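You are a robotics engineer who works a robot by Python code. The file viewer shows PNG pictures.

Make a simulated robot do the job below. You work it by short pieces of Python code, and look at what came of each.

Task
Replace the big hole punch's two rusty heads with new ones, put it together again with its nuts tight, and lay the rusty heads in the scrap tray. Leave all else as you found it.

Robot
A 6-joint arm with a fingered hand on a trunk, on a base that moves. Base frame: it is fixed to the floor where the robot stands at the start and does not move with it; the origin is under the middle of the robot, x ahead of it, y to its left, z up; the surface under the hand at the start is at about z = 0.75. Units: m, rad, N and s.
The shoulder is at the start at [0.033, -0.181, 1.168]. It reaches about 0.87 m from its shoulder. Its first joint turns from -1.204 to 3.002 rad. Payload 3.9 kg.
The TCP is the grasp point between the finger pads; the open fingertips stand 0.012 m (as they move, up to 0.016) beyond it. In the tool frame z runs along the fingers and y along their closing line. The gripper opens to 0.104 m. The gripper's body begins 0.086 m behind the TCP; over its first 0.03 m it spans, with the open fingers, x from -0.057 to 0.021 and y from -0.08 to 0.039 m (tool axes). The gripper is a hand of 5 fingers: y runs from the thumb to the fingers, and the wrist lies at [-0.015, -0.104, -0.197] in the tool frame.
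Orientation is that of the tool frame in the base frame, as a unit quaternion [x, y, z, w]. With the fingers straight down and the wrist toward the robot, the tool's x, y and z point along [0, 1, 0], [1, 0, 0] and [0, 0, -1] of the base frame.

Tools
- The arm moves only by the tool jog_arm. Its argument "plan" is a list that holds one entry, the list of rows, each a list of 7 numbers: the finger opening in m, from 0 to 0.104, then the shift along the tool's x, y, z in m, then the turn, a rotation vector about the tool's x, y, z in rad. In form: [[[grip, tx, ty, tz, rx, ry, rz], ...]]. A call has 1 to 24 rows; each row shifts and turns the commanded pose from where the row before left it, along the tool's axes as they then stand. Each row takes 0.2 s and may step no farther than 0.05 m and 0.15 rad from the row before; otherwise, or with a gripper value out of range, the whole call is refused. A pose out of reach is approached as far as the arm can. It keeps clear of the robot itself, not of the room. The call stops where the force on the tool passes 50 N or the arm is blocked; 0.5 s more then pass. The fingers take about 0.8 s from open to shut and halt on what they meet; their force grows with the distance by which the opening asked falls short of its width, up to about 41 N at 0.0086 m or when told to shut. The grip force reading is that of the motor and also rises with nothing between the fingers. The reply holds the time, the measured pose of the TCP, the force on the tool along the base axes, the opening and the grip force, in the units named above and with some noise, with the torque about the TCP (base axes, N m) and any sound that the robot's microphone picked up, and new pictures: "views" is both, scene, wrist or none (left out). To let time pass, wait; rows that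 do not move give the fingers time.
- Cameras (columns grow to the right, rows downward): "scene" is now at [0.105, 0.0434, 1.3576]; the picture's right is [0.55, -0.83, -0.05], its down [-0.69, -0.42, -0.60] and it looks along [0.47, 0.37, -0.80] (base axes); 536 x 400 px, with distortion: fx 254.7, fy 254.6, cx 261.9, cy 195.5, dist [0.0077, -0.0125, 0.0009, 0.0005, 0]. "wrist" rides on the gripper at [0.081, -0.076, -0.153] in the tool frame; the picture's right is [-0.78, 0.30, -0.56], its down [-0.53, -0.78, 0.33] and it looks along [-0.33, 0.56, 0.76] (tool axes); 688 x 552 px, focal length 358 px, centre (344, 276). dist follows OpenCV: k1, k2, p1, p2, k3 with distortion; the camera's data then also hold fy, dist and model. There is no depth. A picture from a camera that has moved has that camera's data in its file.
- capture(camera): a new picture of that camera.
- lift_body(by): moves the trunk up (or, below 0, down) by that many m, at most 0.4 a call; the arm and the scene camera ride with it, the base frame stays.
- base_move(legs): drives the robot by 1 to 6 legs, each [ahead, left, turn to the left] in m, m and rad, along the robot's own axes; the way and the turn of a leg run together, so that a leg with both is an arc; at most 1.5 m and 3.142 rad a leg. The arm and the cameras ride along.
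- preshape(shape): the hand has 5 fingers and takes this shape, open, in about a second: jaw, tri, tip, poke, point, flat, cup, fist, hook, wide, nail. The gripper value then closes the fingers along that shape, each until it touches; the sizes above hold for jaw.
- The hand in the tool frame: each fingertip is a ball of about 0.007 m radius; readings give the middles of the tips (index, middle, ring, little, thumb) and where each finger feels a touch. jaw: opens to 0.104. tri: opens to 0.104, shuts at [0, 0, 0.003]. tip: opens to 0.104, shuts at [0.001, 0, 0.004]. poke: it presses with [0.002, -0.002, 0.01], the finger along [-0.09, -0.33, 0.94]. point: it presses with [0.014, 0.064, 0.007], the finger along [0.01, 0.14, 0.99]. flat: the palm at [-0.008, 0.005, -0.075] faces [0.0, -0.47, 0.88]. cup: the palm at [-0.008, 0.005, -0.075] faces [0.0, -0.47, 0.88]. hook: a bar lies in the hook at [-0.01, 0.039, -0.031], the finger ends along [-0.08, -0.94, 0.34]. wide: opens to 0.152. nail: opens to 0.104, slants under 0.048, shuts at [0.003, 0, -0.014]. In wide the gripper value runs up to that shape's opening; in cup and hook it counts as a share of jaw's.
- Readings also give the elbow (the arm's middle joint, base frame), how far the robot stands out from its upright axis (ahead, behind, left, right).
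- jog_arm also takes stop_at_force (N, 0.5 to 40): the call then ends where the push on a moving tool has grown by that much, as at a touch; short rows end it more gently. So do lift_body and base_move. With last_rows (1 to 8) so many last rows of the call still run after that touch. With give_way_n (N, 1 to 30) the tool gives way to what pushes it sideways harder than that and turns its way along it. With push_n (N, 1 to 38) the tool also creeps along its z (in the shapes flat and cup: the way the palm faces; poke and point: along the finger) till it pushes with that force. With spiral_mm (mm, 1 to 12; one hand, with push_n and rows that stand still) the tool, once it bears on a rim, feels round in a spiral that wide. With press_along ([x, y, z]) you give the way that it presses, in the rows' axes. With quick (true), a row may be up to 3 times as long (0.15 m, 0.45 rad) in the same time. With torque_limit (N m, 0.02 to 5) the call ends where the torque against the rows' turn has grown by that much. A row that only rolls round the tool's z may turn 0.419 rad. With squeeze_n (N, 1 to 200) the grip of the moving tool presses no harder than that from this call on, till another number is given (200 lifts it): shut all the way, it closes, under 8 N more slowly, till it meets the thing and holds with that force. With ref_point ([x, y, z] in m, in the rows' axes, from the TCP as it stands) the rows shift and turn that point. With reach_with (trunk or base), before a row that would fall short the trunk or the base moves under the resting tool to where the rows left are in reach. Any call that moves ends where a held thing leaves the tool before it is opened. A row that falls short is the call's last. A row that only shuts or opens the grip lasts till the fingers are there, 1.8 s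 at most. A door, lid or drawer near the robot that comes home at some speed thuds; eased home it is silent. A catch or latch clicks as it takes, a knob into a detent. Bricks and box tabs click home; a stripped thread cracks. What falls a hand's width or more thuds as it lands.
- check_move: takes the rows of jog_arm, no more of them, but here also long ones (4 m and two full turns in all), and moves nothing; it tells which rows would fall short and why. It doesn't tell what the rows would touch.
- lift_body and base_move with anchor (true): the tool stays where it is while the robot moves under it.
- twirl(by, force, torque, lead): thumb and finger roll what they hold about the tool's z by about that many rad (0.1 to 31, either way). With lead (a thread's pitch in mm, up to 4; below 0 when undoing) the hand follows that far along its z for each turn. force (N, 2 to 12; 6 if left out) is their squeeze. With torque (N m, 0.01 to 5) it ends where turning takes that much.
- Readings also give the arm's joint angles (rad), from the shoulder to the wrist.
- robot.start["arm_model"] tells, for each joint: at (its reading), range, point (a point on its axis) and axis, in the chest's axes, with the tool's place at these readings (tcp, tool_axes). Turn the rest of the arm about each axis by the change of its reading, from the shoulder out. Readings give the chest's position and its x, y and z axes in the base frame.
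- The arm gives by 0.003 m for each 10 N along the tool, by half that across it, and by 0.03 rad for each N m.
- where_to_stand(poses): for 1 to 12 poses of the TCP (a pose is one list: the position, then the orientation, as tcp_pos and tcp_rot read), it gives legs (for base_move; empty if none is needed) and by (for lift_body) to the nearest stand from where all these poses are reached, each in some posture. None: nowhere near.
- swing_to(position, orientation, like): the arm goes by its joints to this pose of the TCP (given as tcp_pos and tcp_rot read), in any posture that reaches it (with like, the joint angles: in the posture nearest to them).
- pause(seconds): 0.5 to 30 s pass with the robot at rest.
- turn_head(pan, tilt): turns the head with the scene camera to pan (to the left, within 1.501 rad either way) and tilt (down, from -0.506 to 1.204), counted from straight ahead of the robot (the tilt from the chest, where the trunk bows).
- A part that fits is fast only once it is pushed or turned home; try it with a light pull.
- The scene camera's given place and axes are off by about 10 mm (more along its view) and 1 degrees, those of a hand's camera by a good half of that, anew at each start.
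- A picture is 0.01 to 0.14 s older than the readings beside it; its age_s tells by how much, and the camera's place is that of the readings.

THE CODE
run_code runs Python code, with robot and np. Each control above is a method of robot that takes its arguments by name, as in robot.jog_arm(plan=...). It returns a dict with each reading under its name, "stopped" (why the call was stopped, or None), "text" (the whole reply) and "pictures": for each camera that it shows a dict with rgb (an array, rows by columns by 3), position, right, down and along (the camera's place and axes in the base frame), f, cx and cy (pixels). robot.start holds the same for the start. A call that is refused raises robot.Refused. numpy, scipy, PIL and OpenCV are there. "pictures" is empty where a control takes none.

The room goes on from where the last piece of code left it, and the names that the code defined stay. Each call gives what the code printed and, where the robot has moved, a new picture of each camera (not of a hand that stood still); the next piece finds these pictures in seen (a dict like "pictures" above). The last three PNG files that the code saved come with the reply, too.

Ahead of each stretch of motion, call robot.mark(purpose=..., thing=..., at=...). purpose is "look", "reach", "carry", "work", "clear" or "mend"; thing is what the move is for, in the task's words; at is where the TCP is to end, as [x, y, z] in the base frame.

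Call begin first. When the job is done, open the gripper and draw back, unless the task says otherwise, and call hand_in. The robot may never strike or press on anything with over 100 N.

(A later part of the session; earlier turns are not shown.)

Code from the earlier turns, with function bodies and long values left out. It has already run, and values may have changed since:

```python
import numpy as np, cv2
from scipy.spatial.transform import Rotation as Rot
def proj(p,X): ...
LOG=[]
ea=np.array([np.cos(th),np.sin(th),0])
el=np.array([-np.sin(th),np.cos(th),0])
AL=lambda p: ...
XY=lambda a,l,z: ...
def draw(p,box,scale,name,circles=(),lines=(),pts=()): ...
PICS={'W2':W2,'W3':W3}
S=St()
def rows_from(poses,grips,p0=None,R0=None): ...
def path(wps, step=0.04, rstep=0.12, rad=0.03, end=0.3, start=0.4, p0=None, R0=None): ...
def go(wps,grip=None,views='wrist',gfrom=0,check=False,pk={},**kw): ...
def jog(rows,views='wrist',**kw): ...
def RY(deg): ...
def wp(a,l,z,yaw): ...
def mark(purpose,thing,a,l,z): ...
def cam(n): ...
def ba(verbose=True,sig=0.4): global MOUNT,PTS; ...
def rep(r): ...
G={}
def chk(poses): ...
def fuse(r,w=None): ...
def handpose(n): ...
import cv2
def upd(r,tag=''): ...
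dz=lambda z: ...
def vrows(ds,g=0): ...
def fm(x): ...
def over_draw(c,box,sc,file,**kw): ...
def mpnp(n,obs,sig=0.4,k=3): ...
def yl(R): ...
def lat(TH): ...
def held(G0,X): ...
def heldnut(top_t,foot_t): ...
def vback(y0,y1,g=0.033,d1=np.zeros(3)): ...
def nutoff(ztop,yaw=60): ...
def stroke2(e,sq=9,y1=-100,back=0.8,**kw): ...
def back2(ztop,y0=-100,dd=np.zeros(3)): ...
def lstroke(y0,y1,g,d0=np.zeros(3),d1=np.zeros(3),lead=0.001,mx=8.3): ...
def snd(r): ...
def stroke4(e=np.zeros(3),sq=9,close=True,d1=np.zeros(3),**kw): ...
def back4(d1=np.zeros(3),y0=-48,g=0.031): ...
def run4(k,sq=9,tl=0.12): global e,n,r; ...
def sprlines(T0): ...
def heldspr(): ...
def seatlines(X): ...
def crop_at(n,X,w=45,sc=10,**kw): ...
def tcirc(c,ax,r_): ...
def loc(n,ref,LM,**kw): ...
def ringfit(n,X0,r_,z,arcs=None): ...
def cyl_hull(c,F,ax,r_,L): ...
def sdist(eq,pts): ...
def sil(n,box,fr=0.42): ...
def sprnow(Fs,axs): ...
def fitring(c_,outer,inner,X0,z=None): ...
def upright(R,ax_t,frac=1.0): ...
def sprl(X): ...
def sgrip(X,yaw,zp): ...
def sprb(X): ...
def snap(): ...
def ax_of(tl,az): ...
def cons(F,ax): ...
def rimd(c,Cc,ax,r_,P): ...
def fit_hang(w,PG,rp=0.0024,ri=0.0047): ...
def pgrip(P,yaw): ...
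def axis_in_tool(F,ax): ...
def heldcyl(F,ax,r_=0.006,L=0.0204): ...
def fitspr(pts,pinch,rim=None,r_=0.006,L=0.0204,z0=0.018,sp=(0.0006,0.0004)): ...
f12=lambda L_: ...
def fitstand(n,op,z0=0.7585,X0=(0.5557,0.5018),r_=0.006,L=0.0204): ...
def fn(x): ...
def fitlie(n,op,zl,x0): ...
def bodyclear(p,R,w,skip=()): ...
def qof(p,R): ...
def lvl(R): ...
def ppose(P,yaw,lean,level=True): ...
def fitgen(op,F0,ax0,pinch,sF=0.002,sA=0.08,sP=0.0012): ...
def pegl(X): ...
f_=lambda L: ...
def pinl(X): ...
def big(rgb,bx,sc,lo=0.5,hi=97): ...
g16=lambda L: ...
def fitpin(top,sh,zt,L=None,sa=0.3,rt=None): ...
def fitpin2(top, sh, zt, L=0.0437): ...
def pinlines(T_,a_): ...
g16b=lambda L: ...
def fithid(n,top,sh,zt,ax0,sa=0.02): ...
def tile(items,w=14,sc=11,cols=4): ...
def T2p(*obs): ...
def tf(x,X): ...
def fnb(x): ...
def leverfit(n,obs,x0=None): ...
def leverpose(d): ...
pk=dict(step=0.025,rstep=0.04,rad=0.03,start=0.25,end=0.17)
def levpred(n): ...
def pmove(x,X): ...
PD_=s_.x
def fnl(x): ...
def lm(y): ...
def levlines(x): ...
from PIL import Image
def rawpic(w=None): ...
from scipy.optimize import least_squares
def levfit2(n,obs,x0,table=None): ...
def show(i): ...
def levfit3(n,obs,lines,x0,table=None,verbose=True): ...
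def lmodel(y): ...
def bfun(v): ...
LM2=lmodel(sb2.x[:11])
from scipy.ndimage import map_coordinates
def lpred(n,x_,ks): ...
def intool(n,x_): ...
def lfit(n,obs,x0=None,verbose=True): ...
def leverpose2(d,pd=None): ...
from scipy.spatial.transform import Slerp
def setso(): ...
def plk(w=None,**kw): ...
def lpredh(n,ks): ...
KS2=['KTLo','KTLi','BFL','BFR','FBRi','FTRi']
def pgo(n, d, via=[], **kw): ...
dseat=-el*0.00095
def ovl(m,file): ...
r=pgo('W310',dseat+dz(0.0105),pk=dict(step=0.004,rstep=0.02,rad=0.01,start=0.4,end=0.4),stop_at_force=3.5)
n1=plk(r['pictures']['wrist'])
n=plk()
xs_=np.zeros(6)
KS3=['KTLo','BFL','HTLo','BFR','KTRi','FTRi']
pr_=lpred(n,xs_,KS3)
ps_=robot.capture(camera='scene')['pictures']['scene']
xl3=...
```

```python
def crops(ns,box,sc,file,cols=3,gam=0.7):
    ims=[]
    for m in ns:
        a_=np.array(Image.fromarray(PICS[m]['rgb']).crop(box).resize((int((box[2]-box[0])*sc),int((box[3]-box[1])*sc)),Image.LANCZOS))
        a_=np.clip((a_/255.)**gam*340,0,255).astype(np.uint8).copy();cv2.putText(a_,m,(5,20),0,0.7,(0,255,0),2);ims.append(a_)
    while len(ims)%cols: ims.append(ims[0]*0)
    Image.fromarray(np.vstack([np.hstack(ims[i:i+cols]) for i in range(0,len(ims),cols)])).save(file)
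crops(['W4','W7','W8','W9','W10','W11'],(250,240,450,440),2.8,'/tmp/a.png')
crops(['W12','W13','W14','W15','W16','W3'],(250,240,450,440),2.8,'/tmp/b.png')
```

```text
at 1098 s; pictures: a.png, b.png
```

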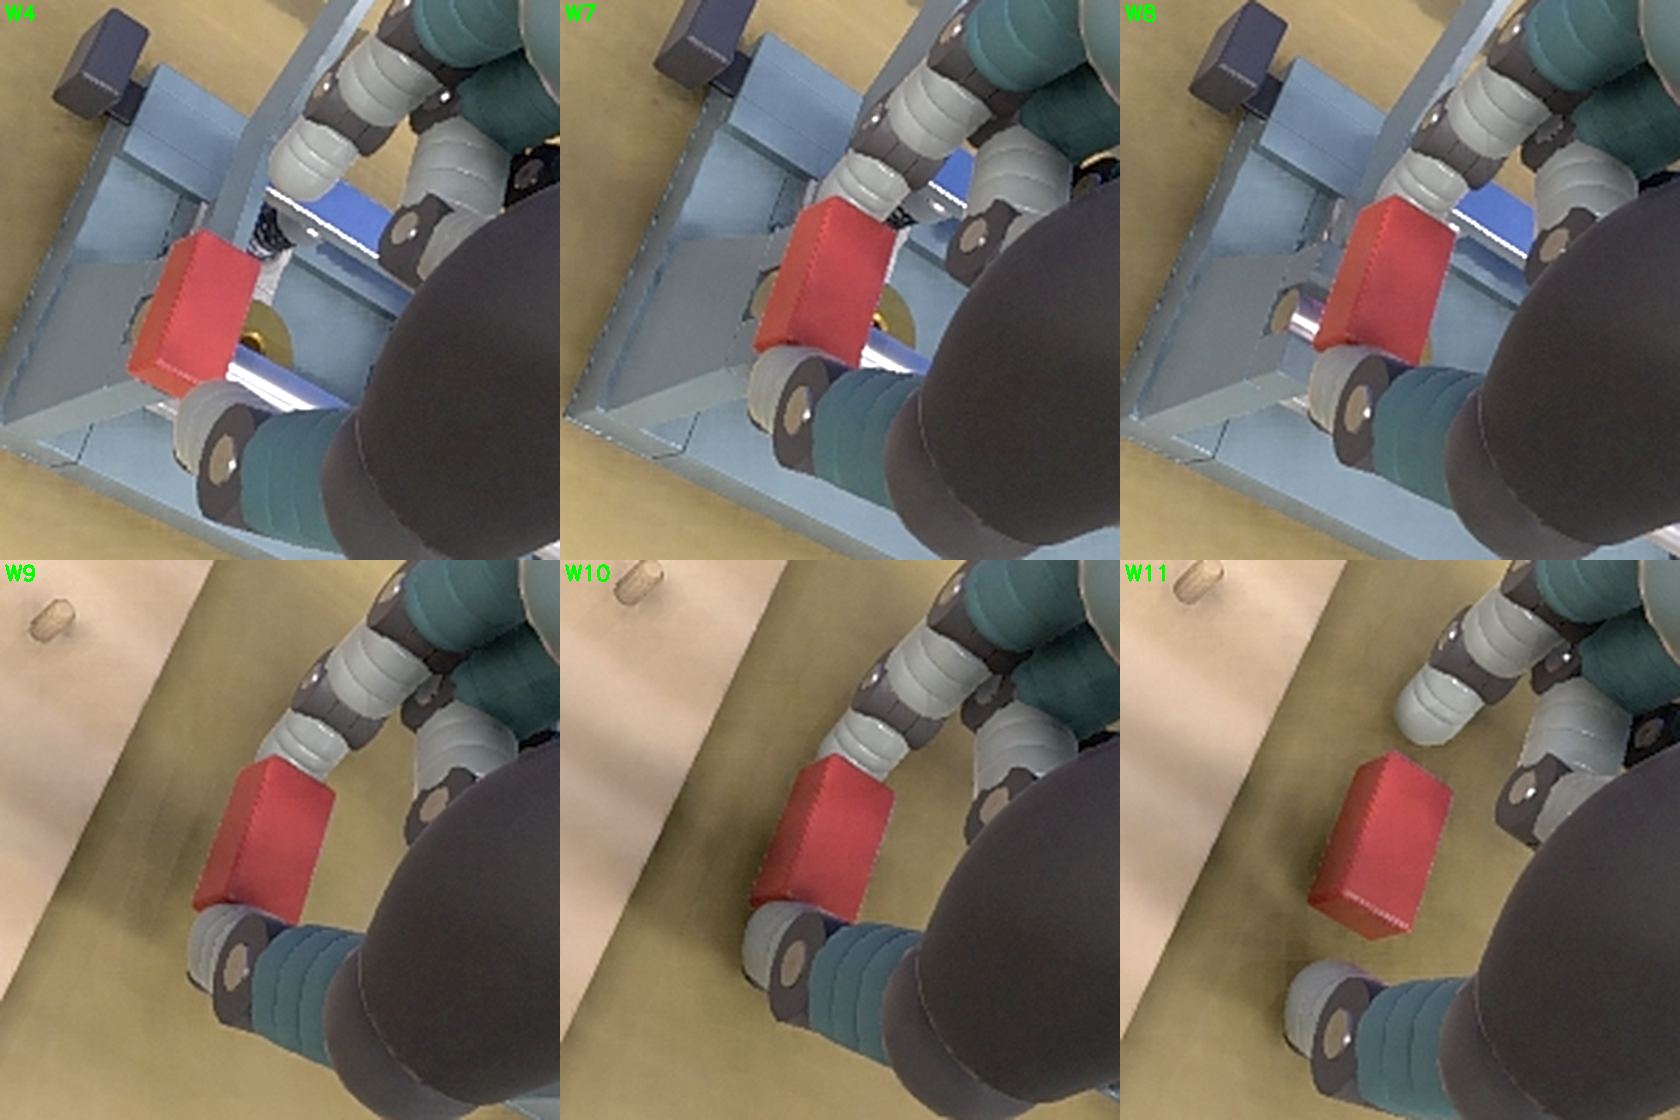

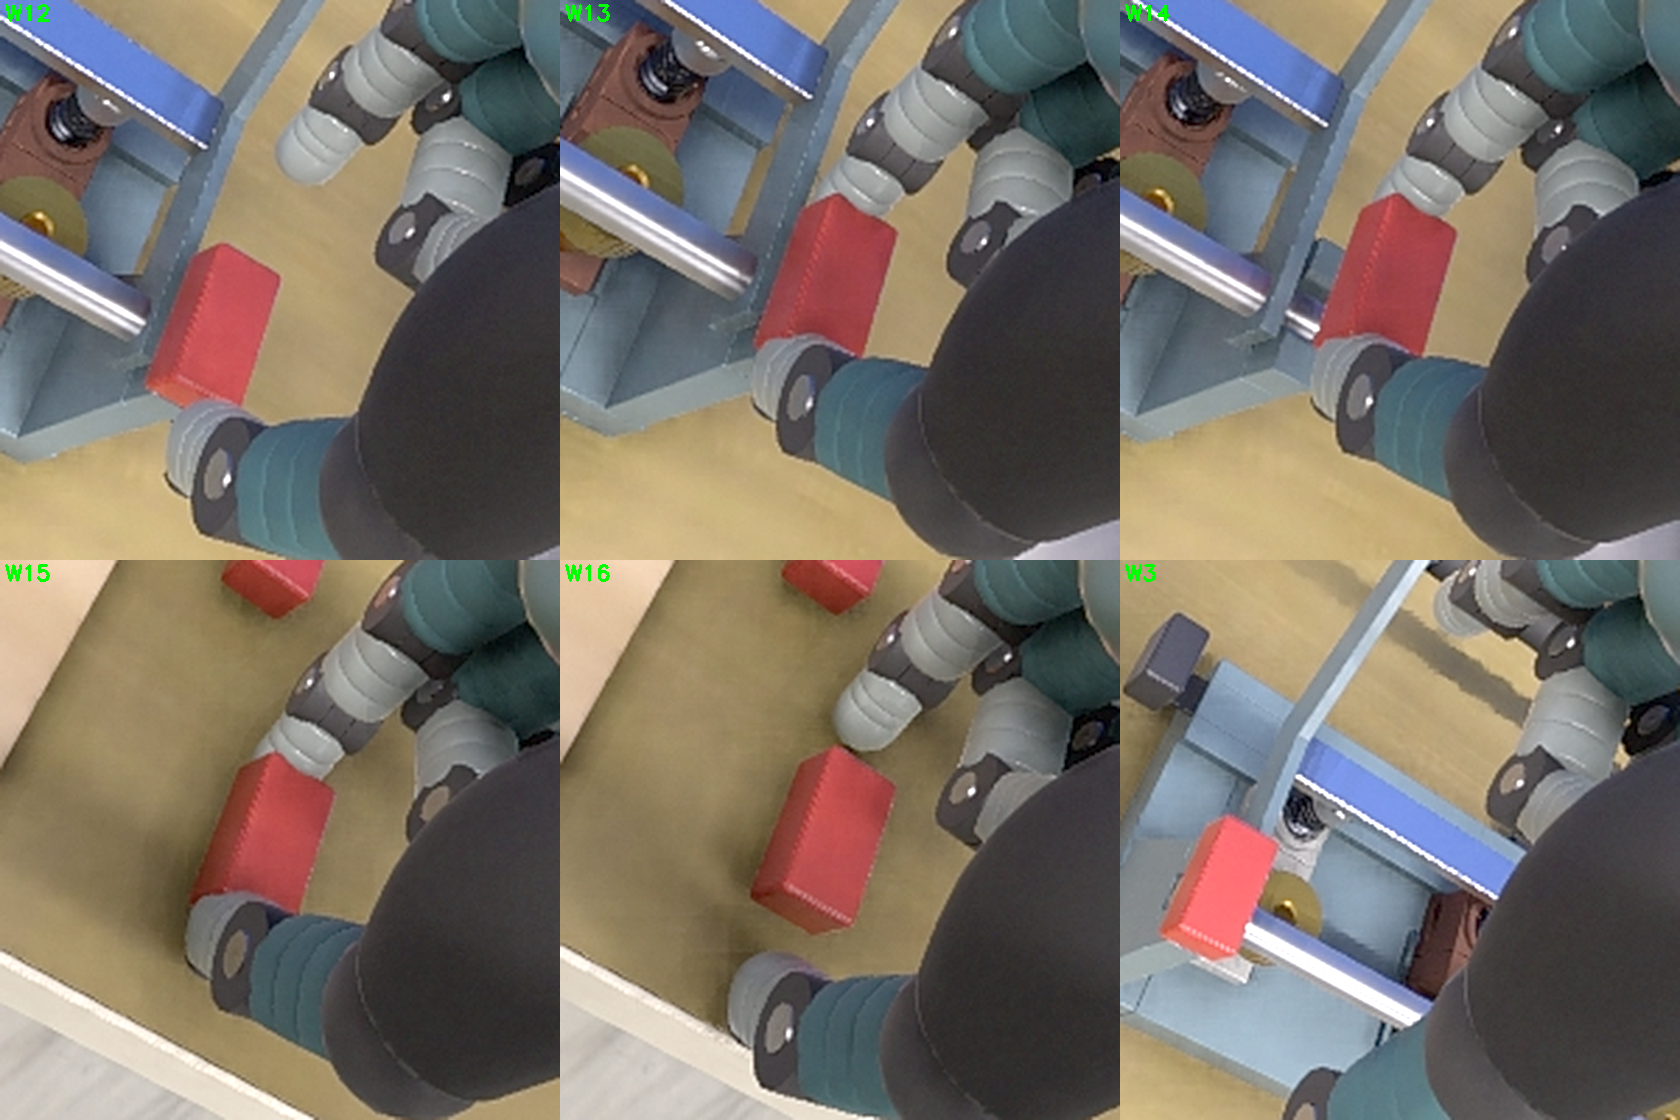

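```python
S.p,S.R=fuse(S.r)
sl_=Slerp([0,1],Rot.from_matrix(np.array([S.R,RY(0)])))
wps=[(XY(0.568,0.07,0.878),sl_(0.25).as_matrix()),(XY(0.543,0.245,0.878),sl_(0.85).as_matrix()),wp(0.5296,0.3015,0.825,0)]
ps=path(wps,**pk);print(len(ps),chk(ps)['text'][:100])
mark('reach','left red cap',0.5296,0.3015,0.763)
gs=[0.0 if i<1 else 0.02 if i<len(ps)-4 else 0.06 for i in range(len(ps))]
r=jog(rows_from(ps,gs),views=None)
r=upd(robot.preshape(shape='tip'));S.grip=0.104;rep(r)
n=rawpic();print(n)
over_draw(cam(n),(150,150,550,552),3,'/tmp/a.png',lines=[])
```

```text
16 every row is in reach
fingertips at the last pose, as now bent (base frame): [[0.444, 0.431, 0.823],
t 1101.8 stop None | al [0.529  0.3022 0.8249] d [-0.   0.6  0.6] yaw 0.2 tilt [-0.006  0.006] F [0.1 0.5 0. ] T [ 0.02 -0.01 -0.02] w 0.0598 gf 0.1 q [0.199, 0.127, 0.0, 1.874, -0.005, -1.403, 0.225]
t 1102.7 stop None | al [0.529  0.3022 0.8249] d [-0.   0.5  0.7] yaw 0.2 tilt [-0.006  0.006] F [0.3 0.1 0.3] T [-0.01 -0.01  0.04] w 0.0969 gf 0.2 q [0.199, 0.127, 0.0, 1.874, -0.005, -1.403, 0.225]
W313
at 1103 s; pictures: scene, wrist, a.png
```

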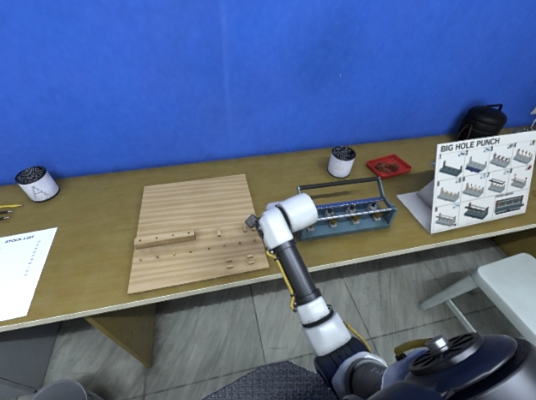

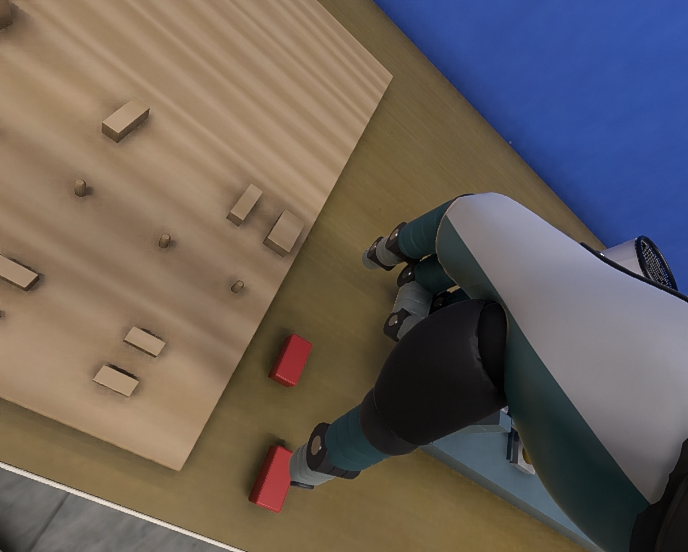

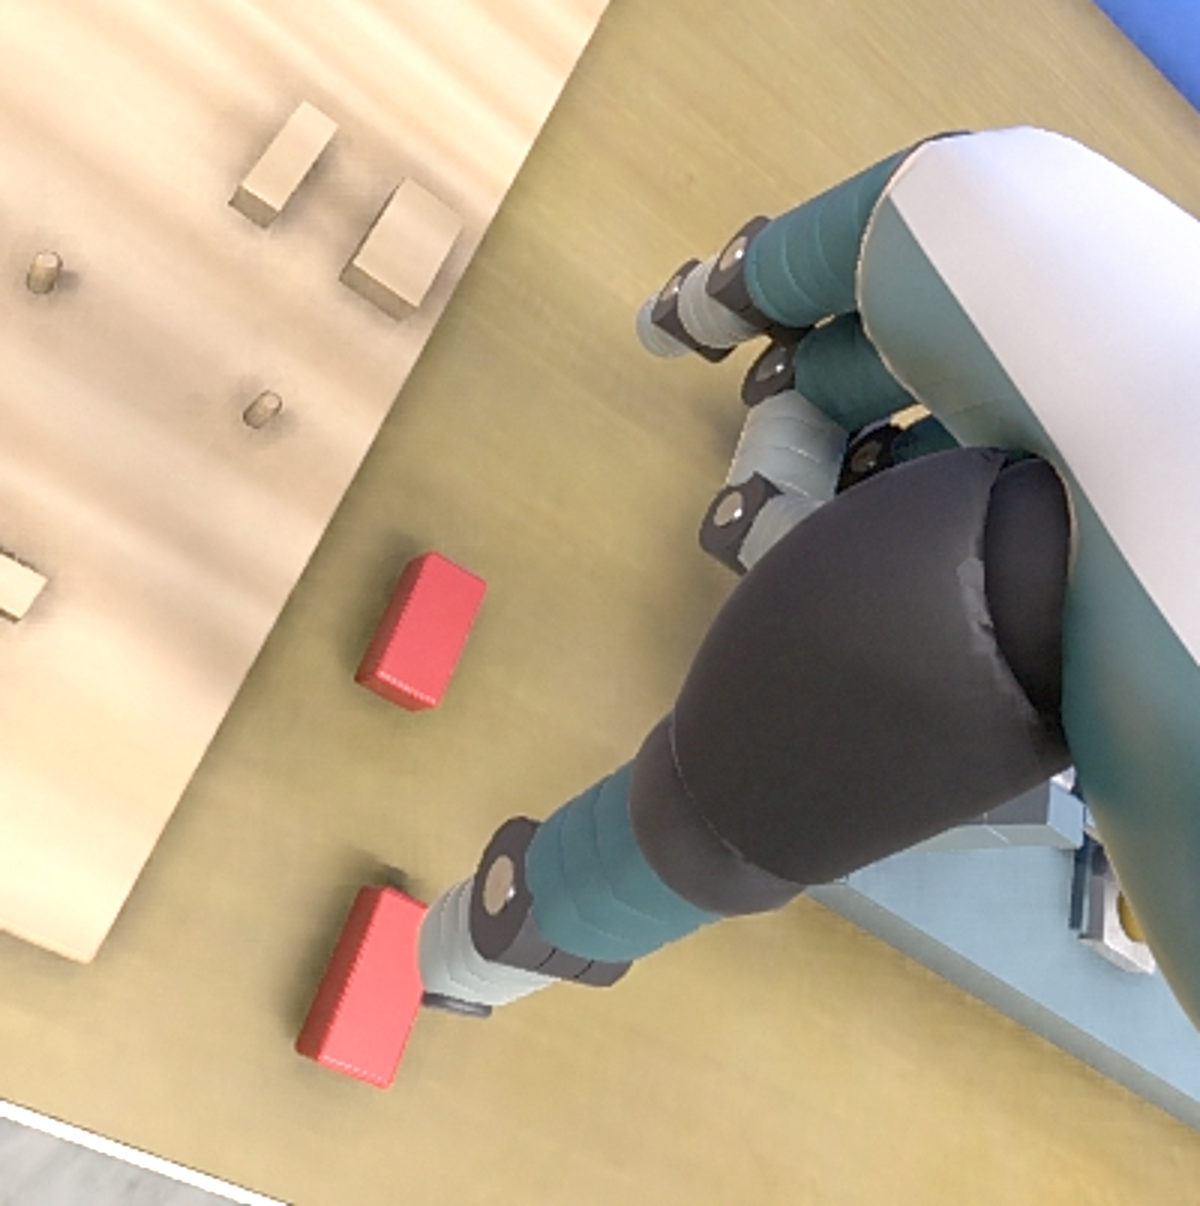

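```python
from scipy.spatial import ConvexHull
CD=np.array([0.030,0.015,0.012])
BOXV=np.array([[sx,sy,sz] for sx in(-1,1) for sy in(-1,1) for sz in(-1,0)],float)*[0.5,0.5,1]   # origin at top centre
EB=np.stack([ea,el,[0,0,1]],1)
def capverts(x_,cd=None): return x_[:3]+(BOXV*(CD if cd is None else cd))@(Rot.from_rotvec(x_[3:]).as_matrix()@EB).T
def redness(n):
    a_=PICS[n]['rgb'].astype(float);return (a_[:,:,0]-a_[:,:,1])/(a_[:,:,0]+a_[:,:,1]+10)
def capedges(n,x_,sr=4,excl=(),cd=None):
    c_=cam(n);uv=proj(c_,capverts(x_,cd));h_=ConvexHull(uv).vertices;rd=redness(n);out=[]
    for i,j in zip(h_,np.roll(h_,-1)):
        d_=uv[j]-uv[i];L_=np.linalg.norm(d_)
        if L_<6: continue
        d_/=L_;nr=np.array([d_[1],-d_[0]])
        for s__ in np.arange(3,L_-2.9,1.5):
            q_=uv[i]+d_*s__
            if any(np.hypot(q_[0]-u0,q_[1]-v0)<r0 for u0,v0,r0 in excl): continue
            ts=np.arange(-sr,sr+0.01,0.25);pp=q_+ts[:,None]*nr
            pf=map_coordinates(rd,[pp[:,1]-0.5,pp[:,0]-0.5],order=1)
            hi,lo_=pf[:4].mean(),pf[-4:].mean()
            if hi<0.28 or lo_>0.22: continue
            k=np.argmax(pf<(hi+lo_)/2)
            if k==0: continue
            t_=ts[k-1]+0.25*(pf[k-1]-(hi+lo_)/2)/(pf[k-1]-pf[k]);out.append((i,j,q_+t_*nr))
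    return out
def capfit(n,x0,sig=(0.01,0.01,0.0005,0.03,0.03,0.2),excl=(),show=None,srs=(7,4,3)):
    x_=np.array(x0,float);c_=cam(n);sig=np.array(sig)
    for sr in srs:
        E=capedges(n,x_,sr,excl)
        def fn_(y_):
            uv=proj(c_,capverts(y_));o=[]
            for i,j,q_ in E:
                d_=uv[j]-uv[i];d_/=np.linalg.norm(d_);o.append((d_[0]*(q_[1]-uv[i][1])-d_[1]*(q_[0]-uv[i][0]))/0.8)
            dd=y_-x0;return np.r_[o,np.r_[EB.T@dd[:3],EB.T@dd[3:]]/sig]
        s_=least_squares(fn_,x_,x_scale=[.001]*3+[.02]*3,loss='soft_l1');x_=s_.x
    p_,R_=handpose(n)
    print(n,'cap top',AL(x_[:3]),'rot',np.degrees(AL(x_[3:])).round(1),'n',len(E),'rms %.2f'%(s_.fun[:-6].std()*0.8),'in tool',np.round(R_.T@(x_[:3]-p_)*1000,1))
    return x_
def caplines(x_):
    V=capverts(x_);return [V[[i,j]] for i in range(8) for j in range(i) if np.sum(BOXV[i]!=BOXV[j])==1]
def capshow(items,file,w=55,sc=5,cols=3):
    ims=[]
    for m,x_ in items:
        u_,v_=proj(cam(m),x_[:3]-dz(0.006))[0];bx=(int(u_-w),int(v_-w),int(u_-w)+2*w,int(v_-w)+2*w)
        a_=np.clip((draw(cam(m),bx,sc,None,lines=caplines(x_))/255.)**0.7*340,0,255).astype(np.uint8).copy();cv2.putText(a_,m,(5,20),0,0.7,(0,255,0),2);ims.append(a_)
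    while len(ims)%cols: ims.append(ims[0]*0)
    Image.fromarray(np.vstack([np.hstack(ims[i:i+cols]) for i in range(0,len(ims),cols)])).save(file)
cx0=lambda a_,l_,z_,yaw=0:np.r_[XY(a_,l_,z_),0,0,np.radians(yaw)]
cL=capfit(n,cx0(0.529,0.302,0.7655));cR=capfit(n,cx0(0.464,0.285,0.7655),excl=[(300,468,16)])
c11=capfit('W11',cx0(0.529,0.302,0.7655));c16=capfit('W16',cx0(0.464,0.285,0.7655))
c4=capfit('W4',cx0(0.534,0.2125,0.856));c12=capfit('W12',cx0(0.534,-0.093,0.856))
capshow([(n,cL),(n,cR),('W11',c11),('W16',c16),('W4',c4),('W12',c12)],'/tmp/a.png')
```

```text
W313 cap top [0.528  0.3024 0.765 ] rot [ 2.7 -0.1 -0.8] n 81 rms 0.30 in tool [-0.3 -0.7 60.3]
W313 cap top [0.4642 0.2842 0.7655] rot [ 3.4  0.9 -1.4] n 86 rms 0.28 in tool [-18.2 -64.6  59.9]
W11 cap top [0.5287 0.3013 0.7653] rot [ 1.3  4.3 -3.4] n 105 rms 0.25 in tool [-0.1 -0.2 -2. ]
W16 cap top [0.4651 0.2833 0.7654] rot [ 1.8  4.2 -3.5] n 105 rms 0.26 in tool [ 0.1  0.7 -2.7]
W4 cap top [0.5338 0.211  0.856 ] rot [ 3.4 -0.7  0.5] n 89 rms 0.35 in tool [-0.7 -2.3 22.1]
W12 cap top [ 0.5341 -0.095   0.8559] rot [ 4.   1.3 -0.4] n 89 rms 0.24 in tool [-4.4 -4.  19.3]
at 1103 s; pictures: a.png
```

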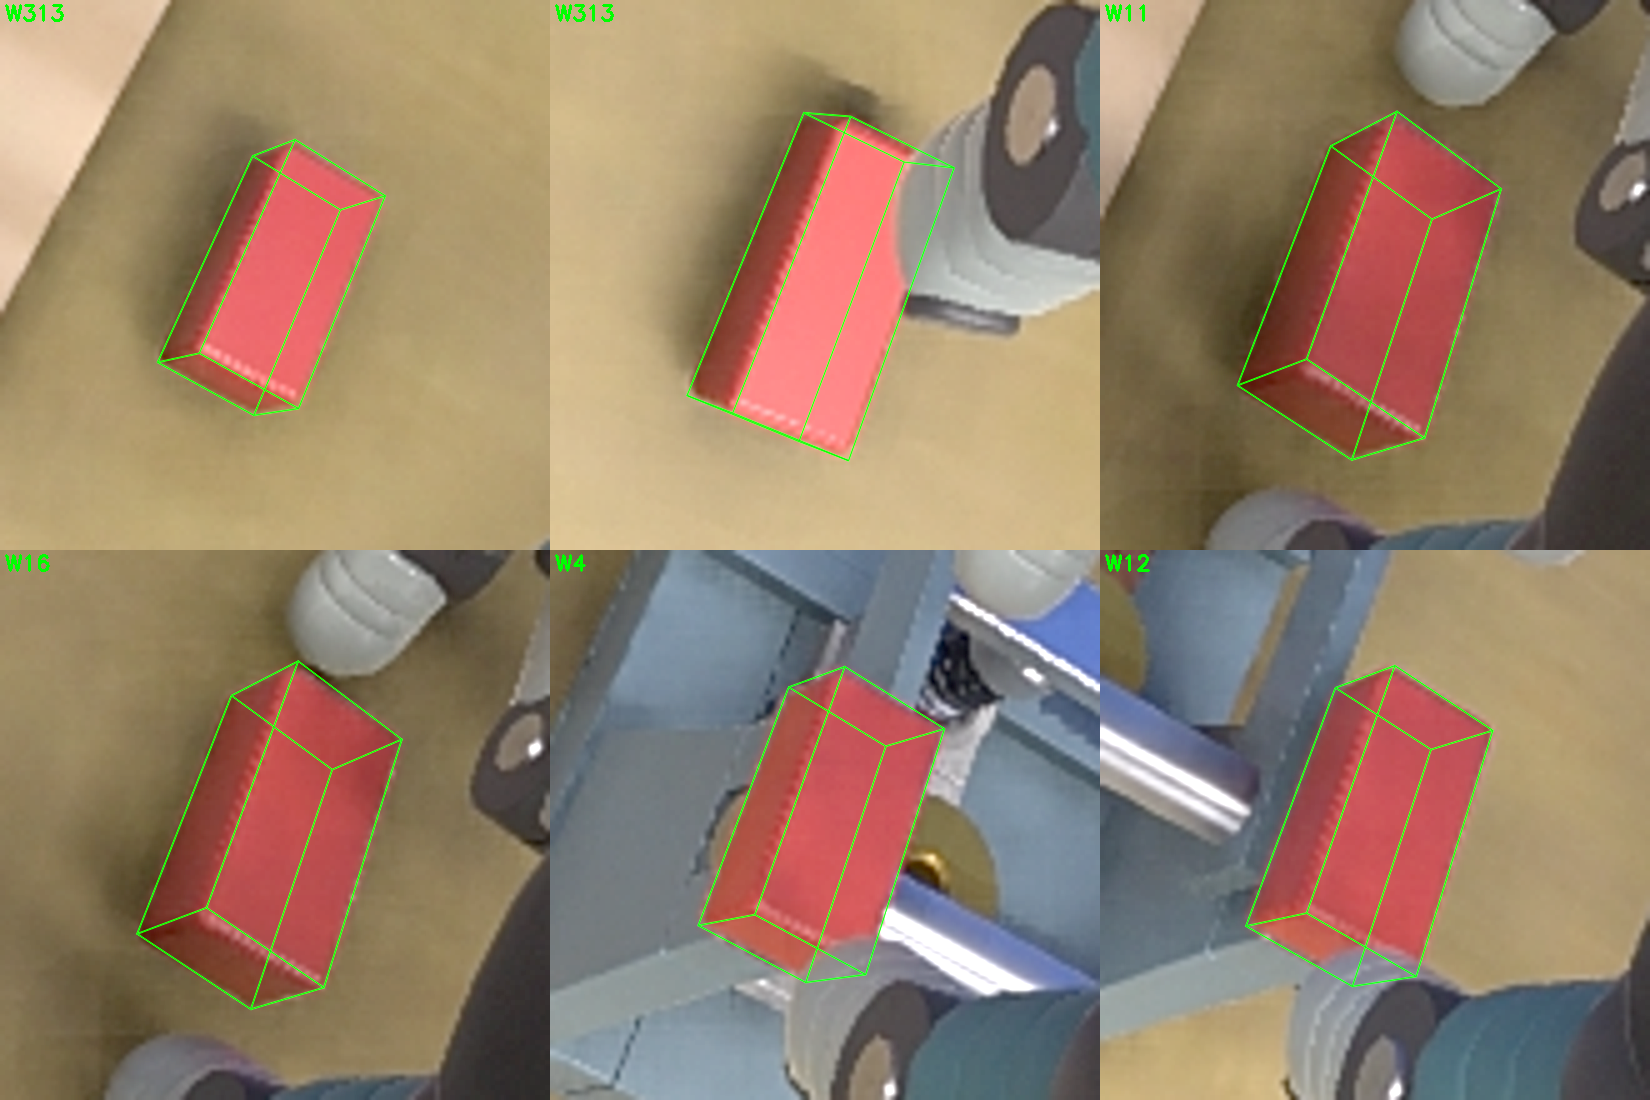

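```python
c3=capfit('W3',cx0(0.534,0.2125,0.856));c5=capfit('W5',cx0(0.534,0.2125,0.856))
sets=[('W3',c3,()),('W4',c4,()),('W5',c5,()),('W12',c12,()),('W313',cL,()),('W11',c11,()),('W16',c16,())]
Es=[capedges(m,x_,3,ex_) for m,x_,ex_ in sets]
def fcd(v):
    o=[]
    for k,((m,x_,_),E) in enumerate(zip(sets,Es)):
        y_=np.r_[v[3+4*k:6+4*k],0,0,v[6+4*k]];uv=proj(cam(m),capverts(y_,v[:3]))
        for i,j,q_ in E:
            d_=uv[j]-uv[i];d_/=np.linalg.norm(d_);o.append((d_[0]*(q_[1]-uv[i][1])-d_[1]*(q_[0]-uv[i][0]))/0.8)
        o.append((y_[2]-x_[2])/0.0004)
    return np.array(o)
s_=least_squares(fcd,np.r_[CD,np.concatenate([np.r_[x_[:3],x_[5]] for _,x_,_ in sets])],x_scale=0.001,loss='soft_l1')
print(s_.x[:3]*1000,s_.fun.std()*0.8)
CD=s_.x[:3].copy()
for k,(m,_,_) in enumerate(sets): print(m,AL(s_.x[3+4*k:6+4*k]),np.degrees(s_.x[6+4*k]).round(1))
cL=capfit(n,cx0(0.529,0.302,0.7655));cR=capfit(n,cx0(0.464,0.285,0.7655),excl=[(300,468,16)])
c11=capfit('W11',cx0(0.529,0.302,0.7655));c16=capfit('W16',cx0(0.464,0.285,0.7655))
c4=capfit('W4',cx0(0.534,0.2125,0.856));c12=capfit('W12',cx0(0.534,-0.093,0.856));c5=capfit('W5',cx0(0.534,0.2125,0.856));c7=capfit('W7',cx0(0.534,0.2125,0.856));c13=capfit('W13',cx0(0.534,-0.093,0.856))
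```

```text
W3 cap top [0.534  0.2108 0.856 ] rot [ 5.1 -0.1  0.2] n 79 rms 0.32 in tool [ 0.3  2.9 68.9]
W5 cap top [0.5342 0.2115 0.8559] rot [ 0.4  1.7 -0.7] n 105 rms 0.36 in tool [-0.1 -1.3 -4. ]
[29.2901 15.026  12.8643] 0.2640810396474979
W3 [0.534  0.2113 0.8563] 0.1
W4 [0.5339 0.2113 0.8562] 0.3
W5 [0.5342 0.2112 0.8557] 0.4
W12 [ 0.534  -0.0947  0.856 ] 0.3
W313 [0.5281 0.3026 0.765 ] -0.8
W11 [0.5285 0.301  0.7648] -1.2
W16 [0.4649 0.2831 0.765 ] -1.4
W313 cap top [0.528  0.3026 0.7653] rot [ 0.6 -0.1 -0.8] n 81 rms 0.14 in tool [-0.  -0.7 59.9]
W313 cap top [0.4639 0.2849 0.7667] rot [-0.1 -0.7 -1. ] n 83 rms 0.38 in tool [-17.5 -64.9  58.8]
W11 cap top [0.5286 0.3011 0.7649] rot [-0.4  0.9 -1.5] n 104 rms 0.14 in tool [-0.3 -0.3 -1.6]
W16 cap top [0.465  0.2832 0.7651] rot [-0.3  1.4 -1.9] n 105 rms 0.25 in tool [-0.   0.7 -2.5]
W4 cap top [0.5338 0.2113 0.8562] rot [ 0.5 -0.5  0.5] n 89 rms 0.29 in tool [-0.4 -2.3 21.8]
W12 cap top [ 0.5341 -0.0948  0.856 ] rot [0.7 0.1 0.3] n 88 rms 0.09 in tool [-4.2 -4.  19.2]
W5 cap top [0.534  0.2115 0.8559] rot [-1.8 -0.4  0.4] n 105 rms 0.26 in tool [-0.1 -1.4 -4. ]
W7 cap top [0.5345 0.2107 0.8558] rot [-0.9 -0.3  0.5] n 83 rms 0.34 in tool [-1.3 -0.8 -1.7]
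W13 cap top [ 0.534  -0.0947  0.8561] rot [-0.1 -0.4  0.6] n 81 rms 0.21 in tool [-1.5 -0.6 -1.5]
at 1103 s; pictures: none, as the robot has not moved
```

```python
S.p,S.R=handpose(n)
mark('reach','left red cap',0.5288,0.3026,0.7641)
r=go([wp(0.5288,0.3026,0.7645,-0.6)],grip=0.042,pk=dict(step=0.018,rstep=0.1,rad=0.01,start=0.4,end=0.2))
n=rawpic(r['pictures']['wrist']);c_=capfit(n,cL);print(r['fingertips'][0],r['fingertips'][4])
```

```text
t 1104.8 stop None | al [0.5295 0.3018 0.7643] d [-1.3  0.1  0.3] yaw -0.8 tilt [ 0.005 -0.005] F [-0.   0.2  0.8] T [-0.03  0.02 -0.01] w 0.0415 gf 0.1 q [0.147, 0.098, 0.0, 1.726, -0.058, -1.197, 0.244]
W314 cap top [0.5283 0.3016 0.7648] rot [-0.4  0.9 -1.5] n 104 rms 0.18 in tool [ 0.2 -0.4 -0.4]
[0.0002, 0.0286, 0.0035] [-0.0003, -0.0298, 0.003]
at 1105 s; pictures: scene, wrist
```

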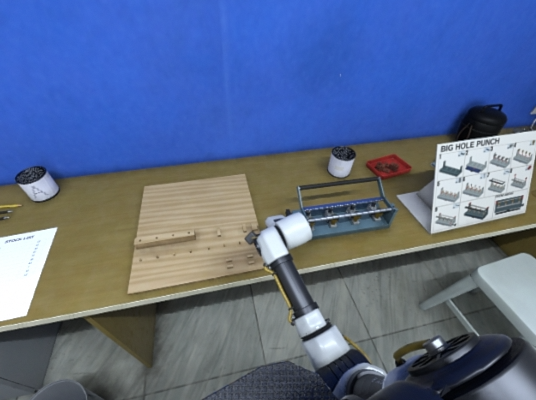

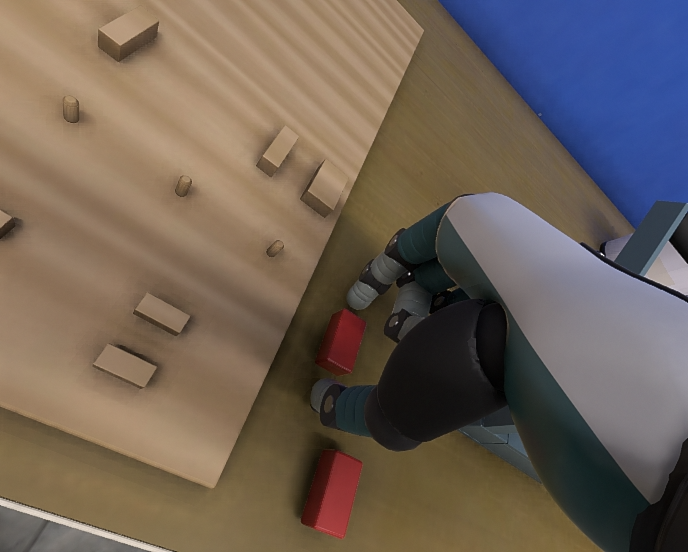

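```python
r=jog([[0.036,0,0,0.0008,0,0,0],[0,0,0,0,0,0,0]],squeeze_n=25)
n=rawpic(r['pictures']['wrist']);c_=capfit(n,c_);print(r['fingertips'][0],r['fingertips'][4])
assert 0.018<r['grip_width']<0.031
SL=XY(0.534,0.2113,0.856);SR_=XY(0.534,-0.0947,0.856)
Rp=Rot.from_rotvec([0,0,PD_[2]]).as_matrix()@RY(0.3+0.5)
ph=pmove(PD_,SL)+dz(0.017);print(AL(ph))
mark('carry','left red cap',*AL(ph-dz(0.017)))
r=go([wp(0.531,0.295,0.852,-1.2),(ph+el*0.035+dz(0.012),Rp),(ph,Rp)],grip=0,pk=dict(step=0.03,rstep=0.1,rad=0.03,start=0.3,end=0.2))
n=plk(r['pictures']['wrist']);print(n)
p_,R_=handpose(n);c_=capfit(n,np.r_[p_+R_@[0,-0.0005,-0.001],0,0,0],sig=(0.003,0.003,0.001,0.1,0.1,0.1))
capshow([(n,c_),('W8',capfit('W8',cx0(0.534,0.211,0.874),sig=(0.003,0.003,0.001,0.1,0.1,0.1)))],'/tmp/a.png',w=100,sc=4,cols=2)
```

```text
t 1106.2 stop None | al [0.53   0.3015 0.764 ] d [-1.4  0.8  0.3] yaw -0.8 tilt [ 0.007 -0.006] F [0.4 0.  1.3] T [ 0.04 -0.03  0.01] w 0.0262 gf 24.7 q [0.148, 0.098, 0.0, 1.723, -0.059, -1.194, 0.243]
   > touch: [[-0.0001, 0.0154, 0.0036], -, -, -, [-0.0012, -0.0153, 0.0026]]
W315 cap top [0.5298 0.3007 0.7643] rot [-0.5  2.3  0.2] n 86 rms 0.31 in tool [-0.8  0.7 -0.1]
[0.0001, 0.0187, 0.0029] [-0.0012, -0.0202, 0.0029]
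[0.5371 0.201  0.873 ]
t 1108.7 stop None | al [0.5377 0.202  0.8719] d [-0.1 -0.7  0.2] yaw -1.8 tilt [-0.002  0.003] F [-0.3 -1.7 -0.1] T [-0.03  0.02  0.  ] w 0.0256 gf 24.8 q [0.166, 0.548, 0.0, 1.937, 0.34, -1.412, 0.407]
   > touch: [[0.0008, 0.0149, 0.0032], -, -, -, [-0.0004, -0.0145, 0.0021]]
auto W316 6 of 7 rms 0.48 perr [-0.  -0.8  0.2] [-0.9  0.2  1.7] hand [0.5344 0.2112 0.8724] tilt [-0.0017  0.0018] yaw 1.17
W316
W316 cap top [0.5352 0.211  0.8725] rot [ 1.6  3.1 -0.4] n 84 rms 0.37 in tool [-0.2  0.8 -0.2]
W8 cap top [0.5349 0.2115 0.8733] rot [ 0.7  3.5 -1.3] n 83 rms 0.43 in tool [-1.7  0.3 -1. ]
at 1109 s; pictures: scene, wrist, a.png
```

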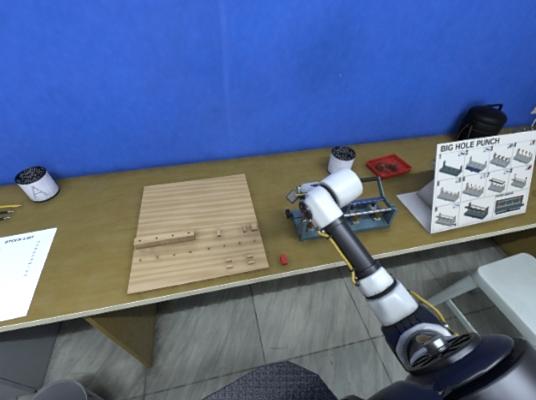

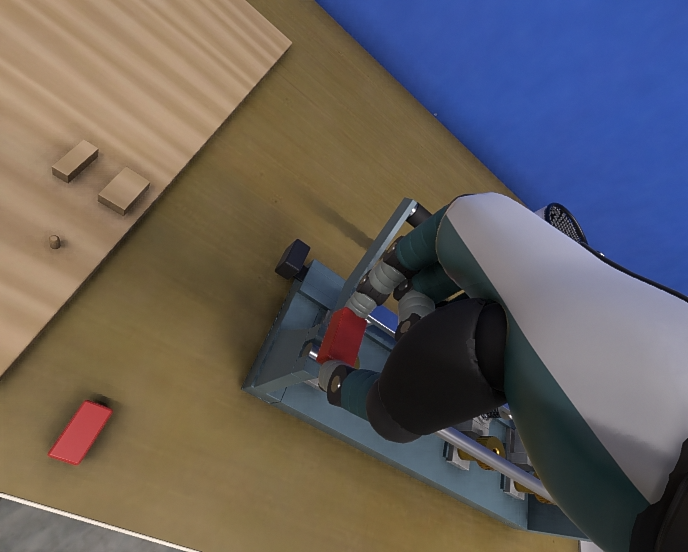

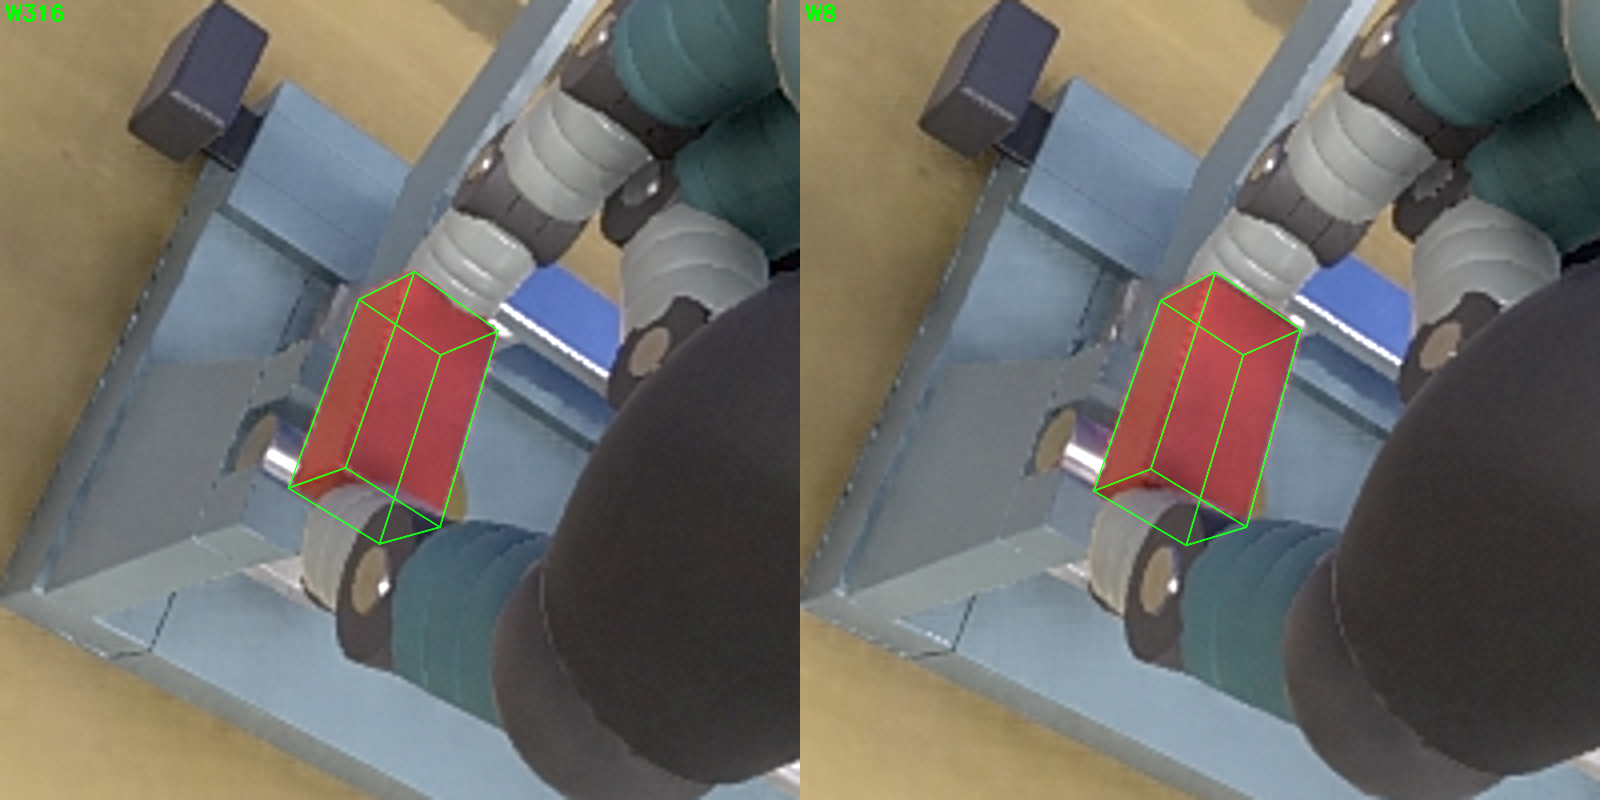

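```python
p0,R0=handpose(n);S.p,S.R=p0,R0
mark('work','left red cap',*AL(pmove(PD_,SL)))
tg=XY(0.5337,0.2114,0.0)
r=go([(tg+dz(0.864),R0),(tg+dz(0.852),R0)],grip=0,pk=dict(step=0.004,rstep=0.1,rad=0.003,start=0.7,end=0.5),stop_at_force=8)
n=plk(r['pictures']['wrist']);print(n,r['fingertips'][0],r['fingertips'][4])
p_,R_=handpose(n);c_=capfit(n,np.r_[p_+R_@[0,-0.0005,-0.001],0,0,0],sig=(0.003,0.003,0.001,0.1,0.1,0.1))
crops([n,'W7'],(250,240,450,440),4,'/tmp/a.png',cols=2)
```

```text
t 1110.2 stop None | al [0.5373 0.2005 0.8538] d [-1.8 -0.1  1.7] yaw -1.8 tilt [ 0.002 -0.   ] F [-0.7  0.7  4.6] T [-0.   -0.02 -0.04] w 0.0257 gf 24.8 q [0.143, 0.527, 0.0, 1.906, 0.316, -1.361, 0.393]
   > touch: [[0.0001, 0.0145, 0.003], -, -, -, [0.0, -0.0146, 0.002]]
   > heard: snap
auto W317 5 of 8 rms 0.34 perr [-0.2  1.   0.6] [-0.7  0.2  1.6] hand [0.5336 0.2114 0.8553] tilt [ 0.003  -0.0002] yaw 1.19
W317 [0.0001, 0.0187, 0.0029] [0.0002, -0.0193, 0.0021]
W317 cap top [0.5342 0.211  0.8554] rot [0.1 0.6 1.1] n 84 rms 0.29 in tool [-0.2  0.4 -0.5]
at 1110 s; pictures: scene, wrist, a.png
```

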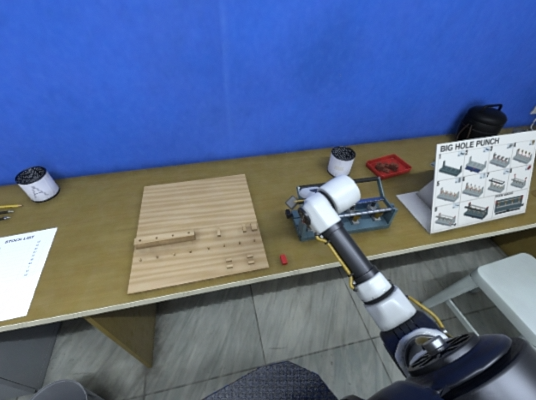

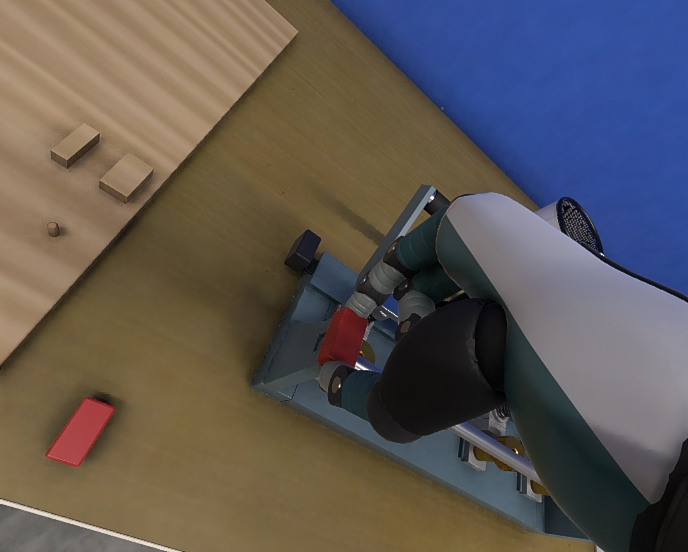

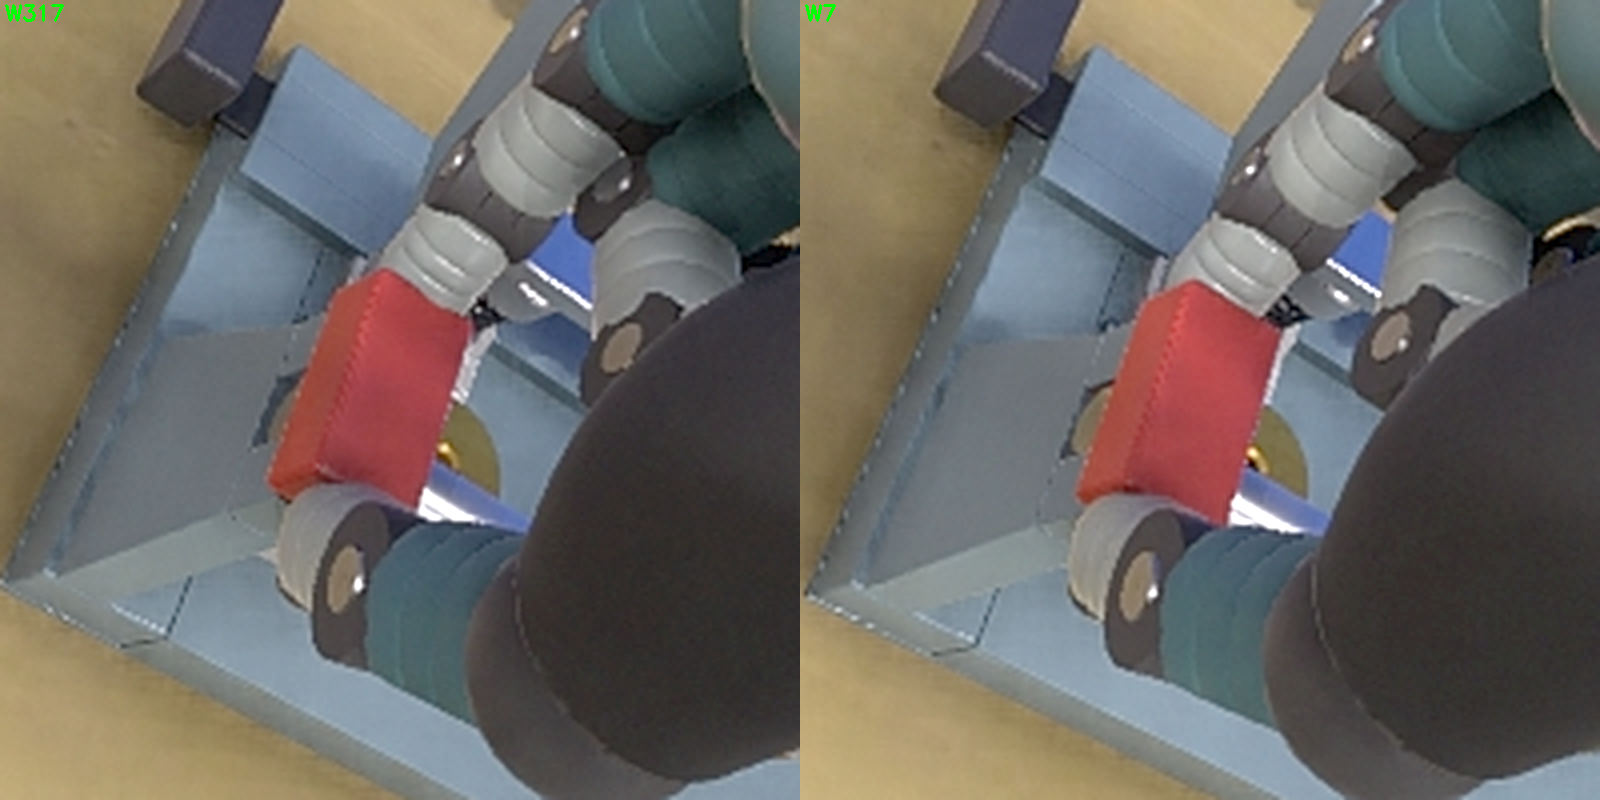

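```python
r=jog(vrows([0.0015,0.001,0.0005,0.0005,0.0005,0.0005,0.0005],g=0),stop_at_force=6.5)
n=plk(r['pictures']['wrist']);print(n,r['fingertips'][0],r['fingertips'][4])
p_,R_=handpose(n);c_=capfit(n,np.r_[p_+R_@[0,-0.0005,-0.001],0,0,0],sig=(0.003,0.003,0.001,0.1,0.1,0.1))
crops([n,'W317'],(250,240,450,440),4,'/tmp/a.png',cols=2)
```

```text
t 1111.7 stop None | al [0.5367 0.2012 0.8552] d [-1.3 -0.7  0.8] yaw -1.8 tilt [-0.002  0.001] F [-0.4 -0.6 -1.8] T [-0.03 -0.04  0.  ] w 0.0253 gf 25.0 q [0.145, 0.527, 0.0, 1.911, 0.318, -1.37, 0.394]
   > touch: [[0.0004, 0.0146, 0.0033], -, -, -, [-0.0004, -0.0147, 0.0022]]
auto W318 6 of 8 rms 0.56 perr [ 0.   0.2 -0. ] [ 0.4 -0.1  1.8] hand [0.5335 0.2114 0.8557] tilt [-0.0017  0.0013] yaw 1.19
W318 [0.0001, 0.0187, 0.0029] [0.0002, -0.0193, 0.0021]
W318 cap top [0.5344 0.2108 0.8552] rot [0.6 1.8 0.6] n 86 rms 0.33 in tool [-0.5  0.8  0.2]
at 1112 s; pictures: scene, wrist, a.png
```

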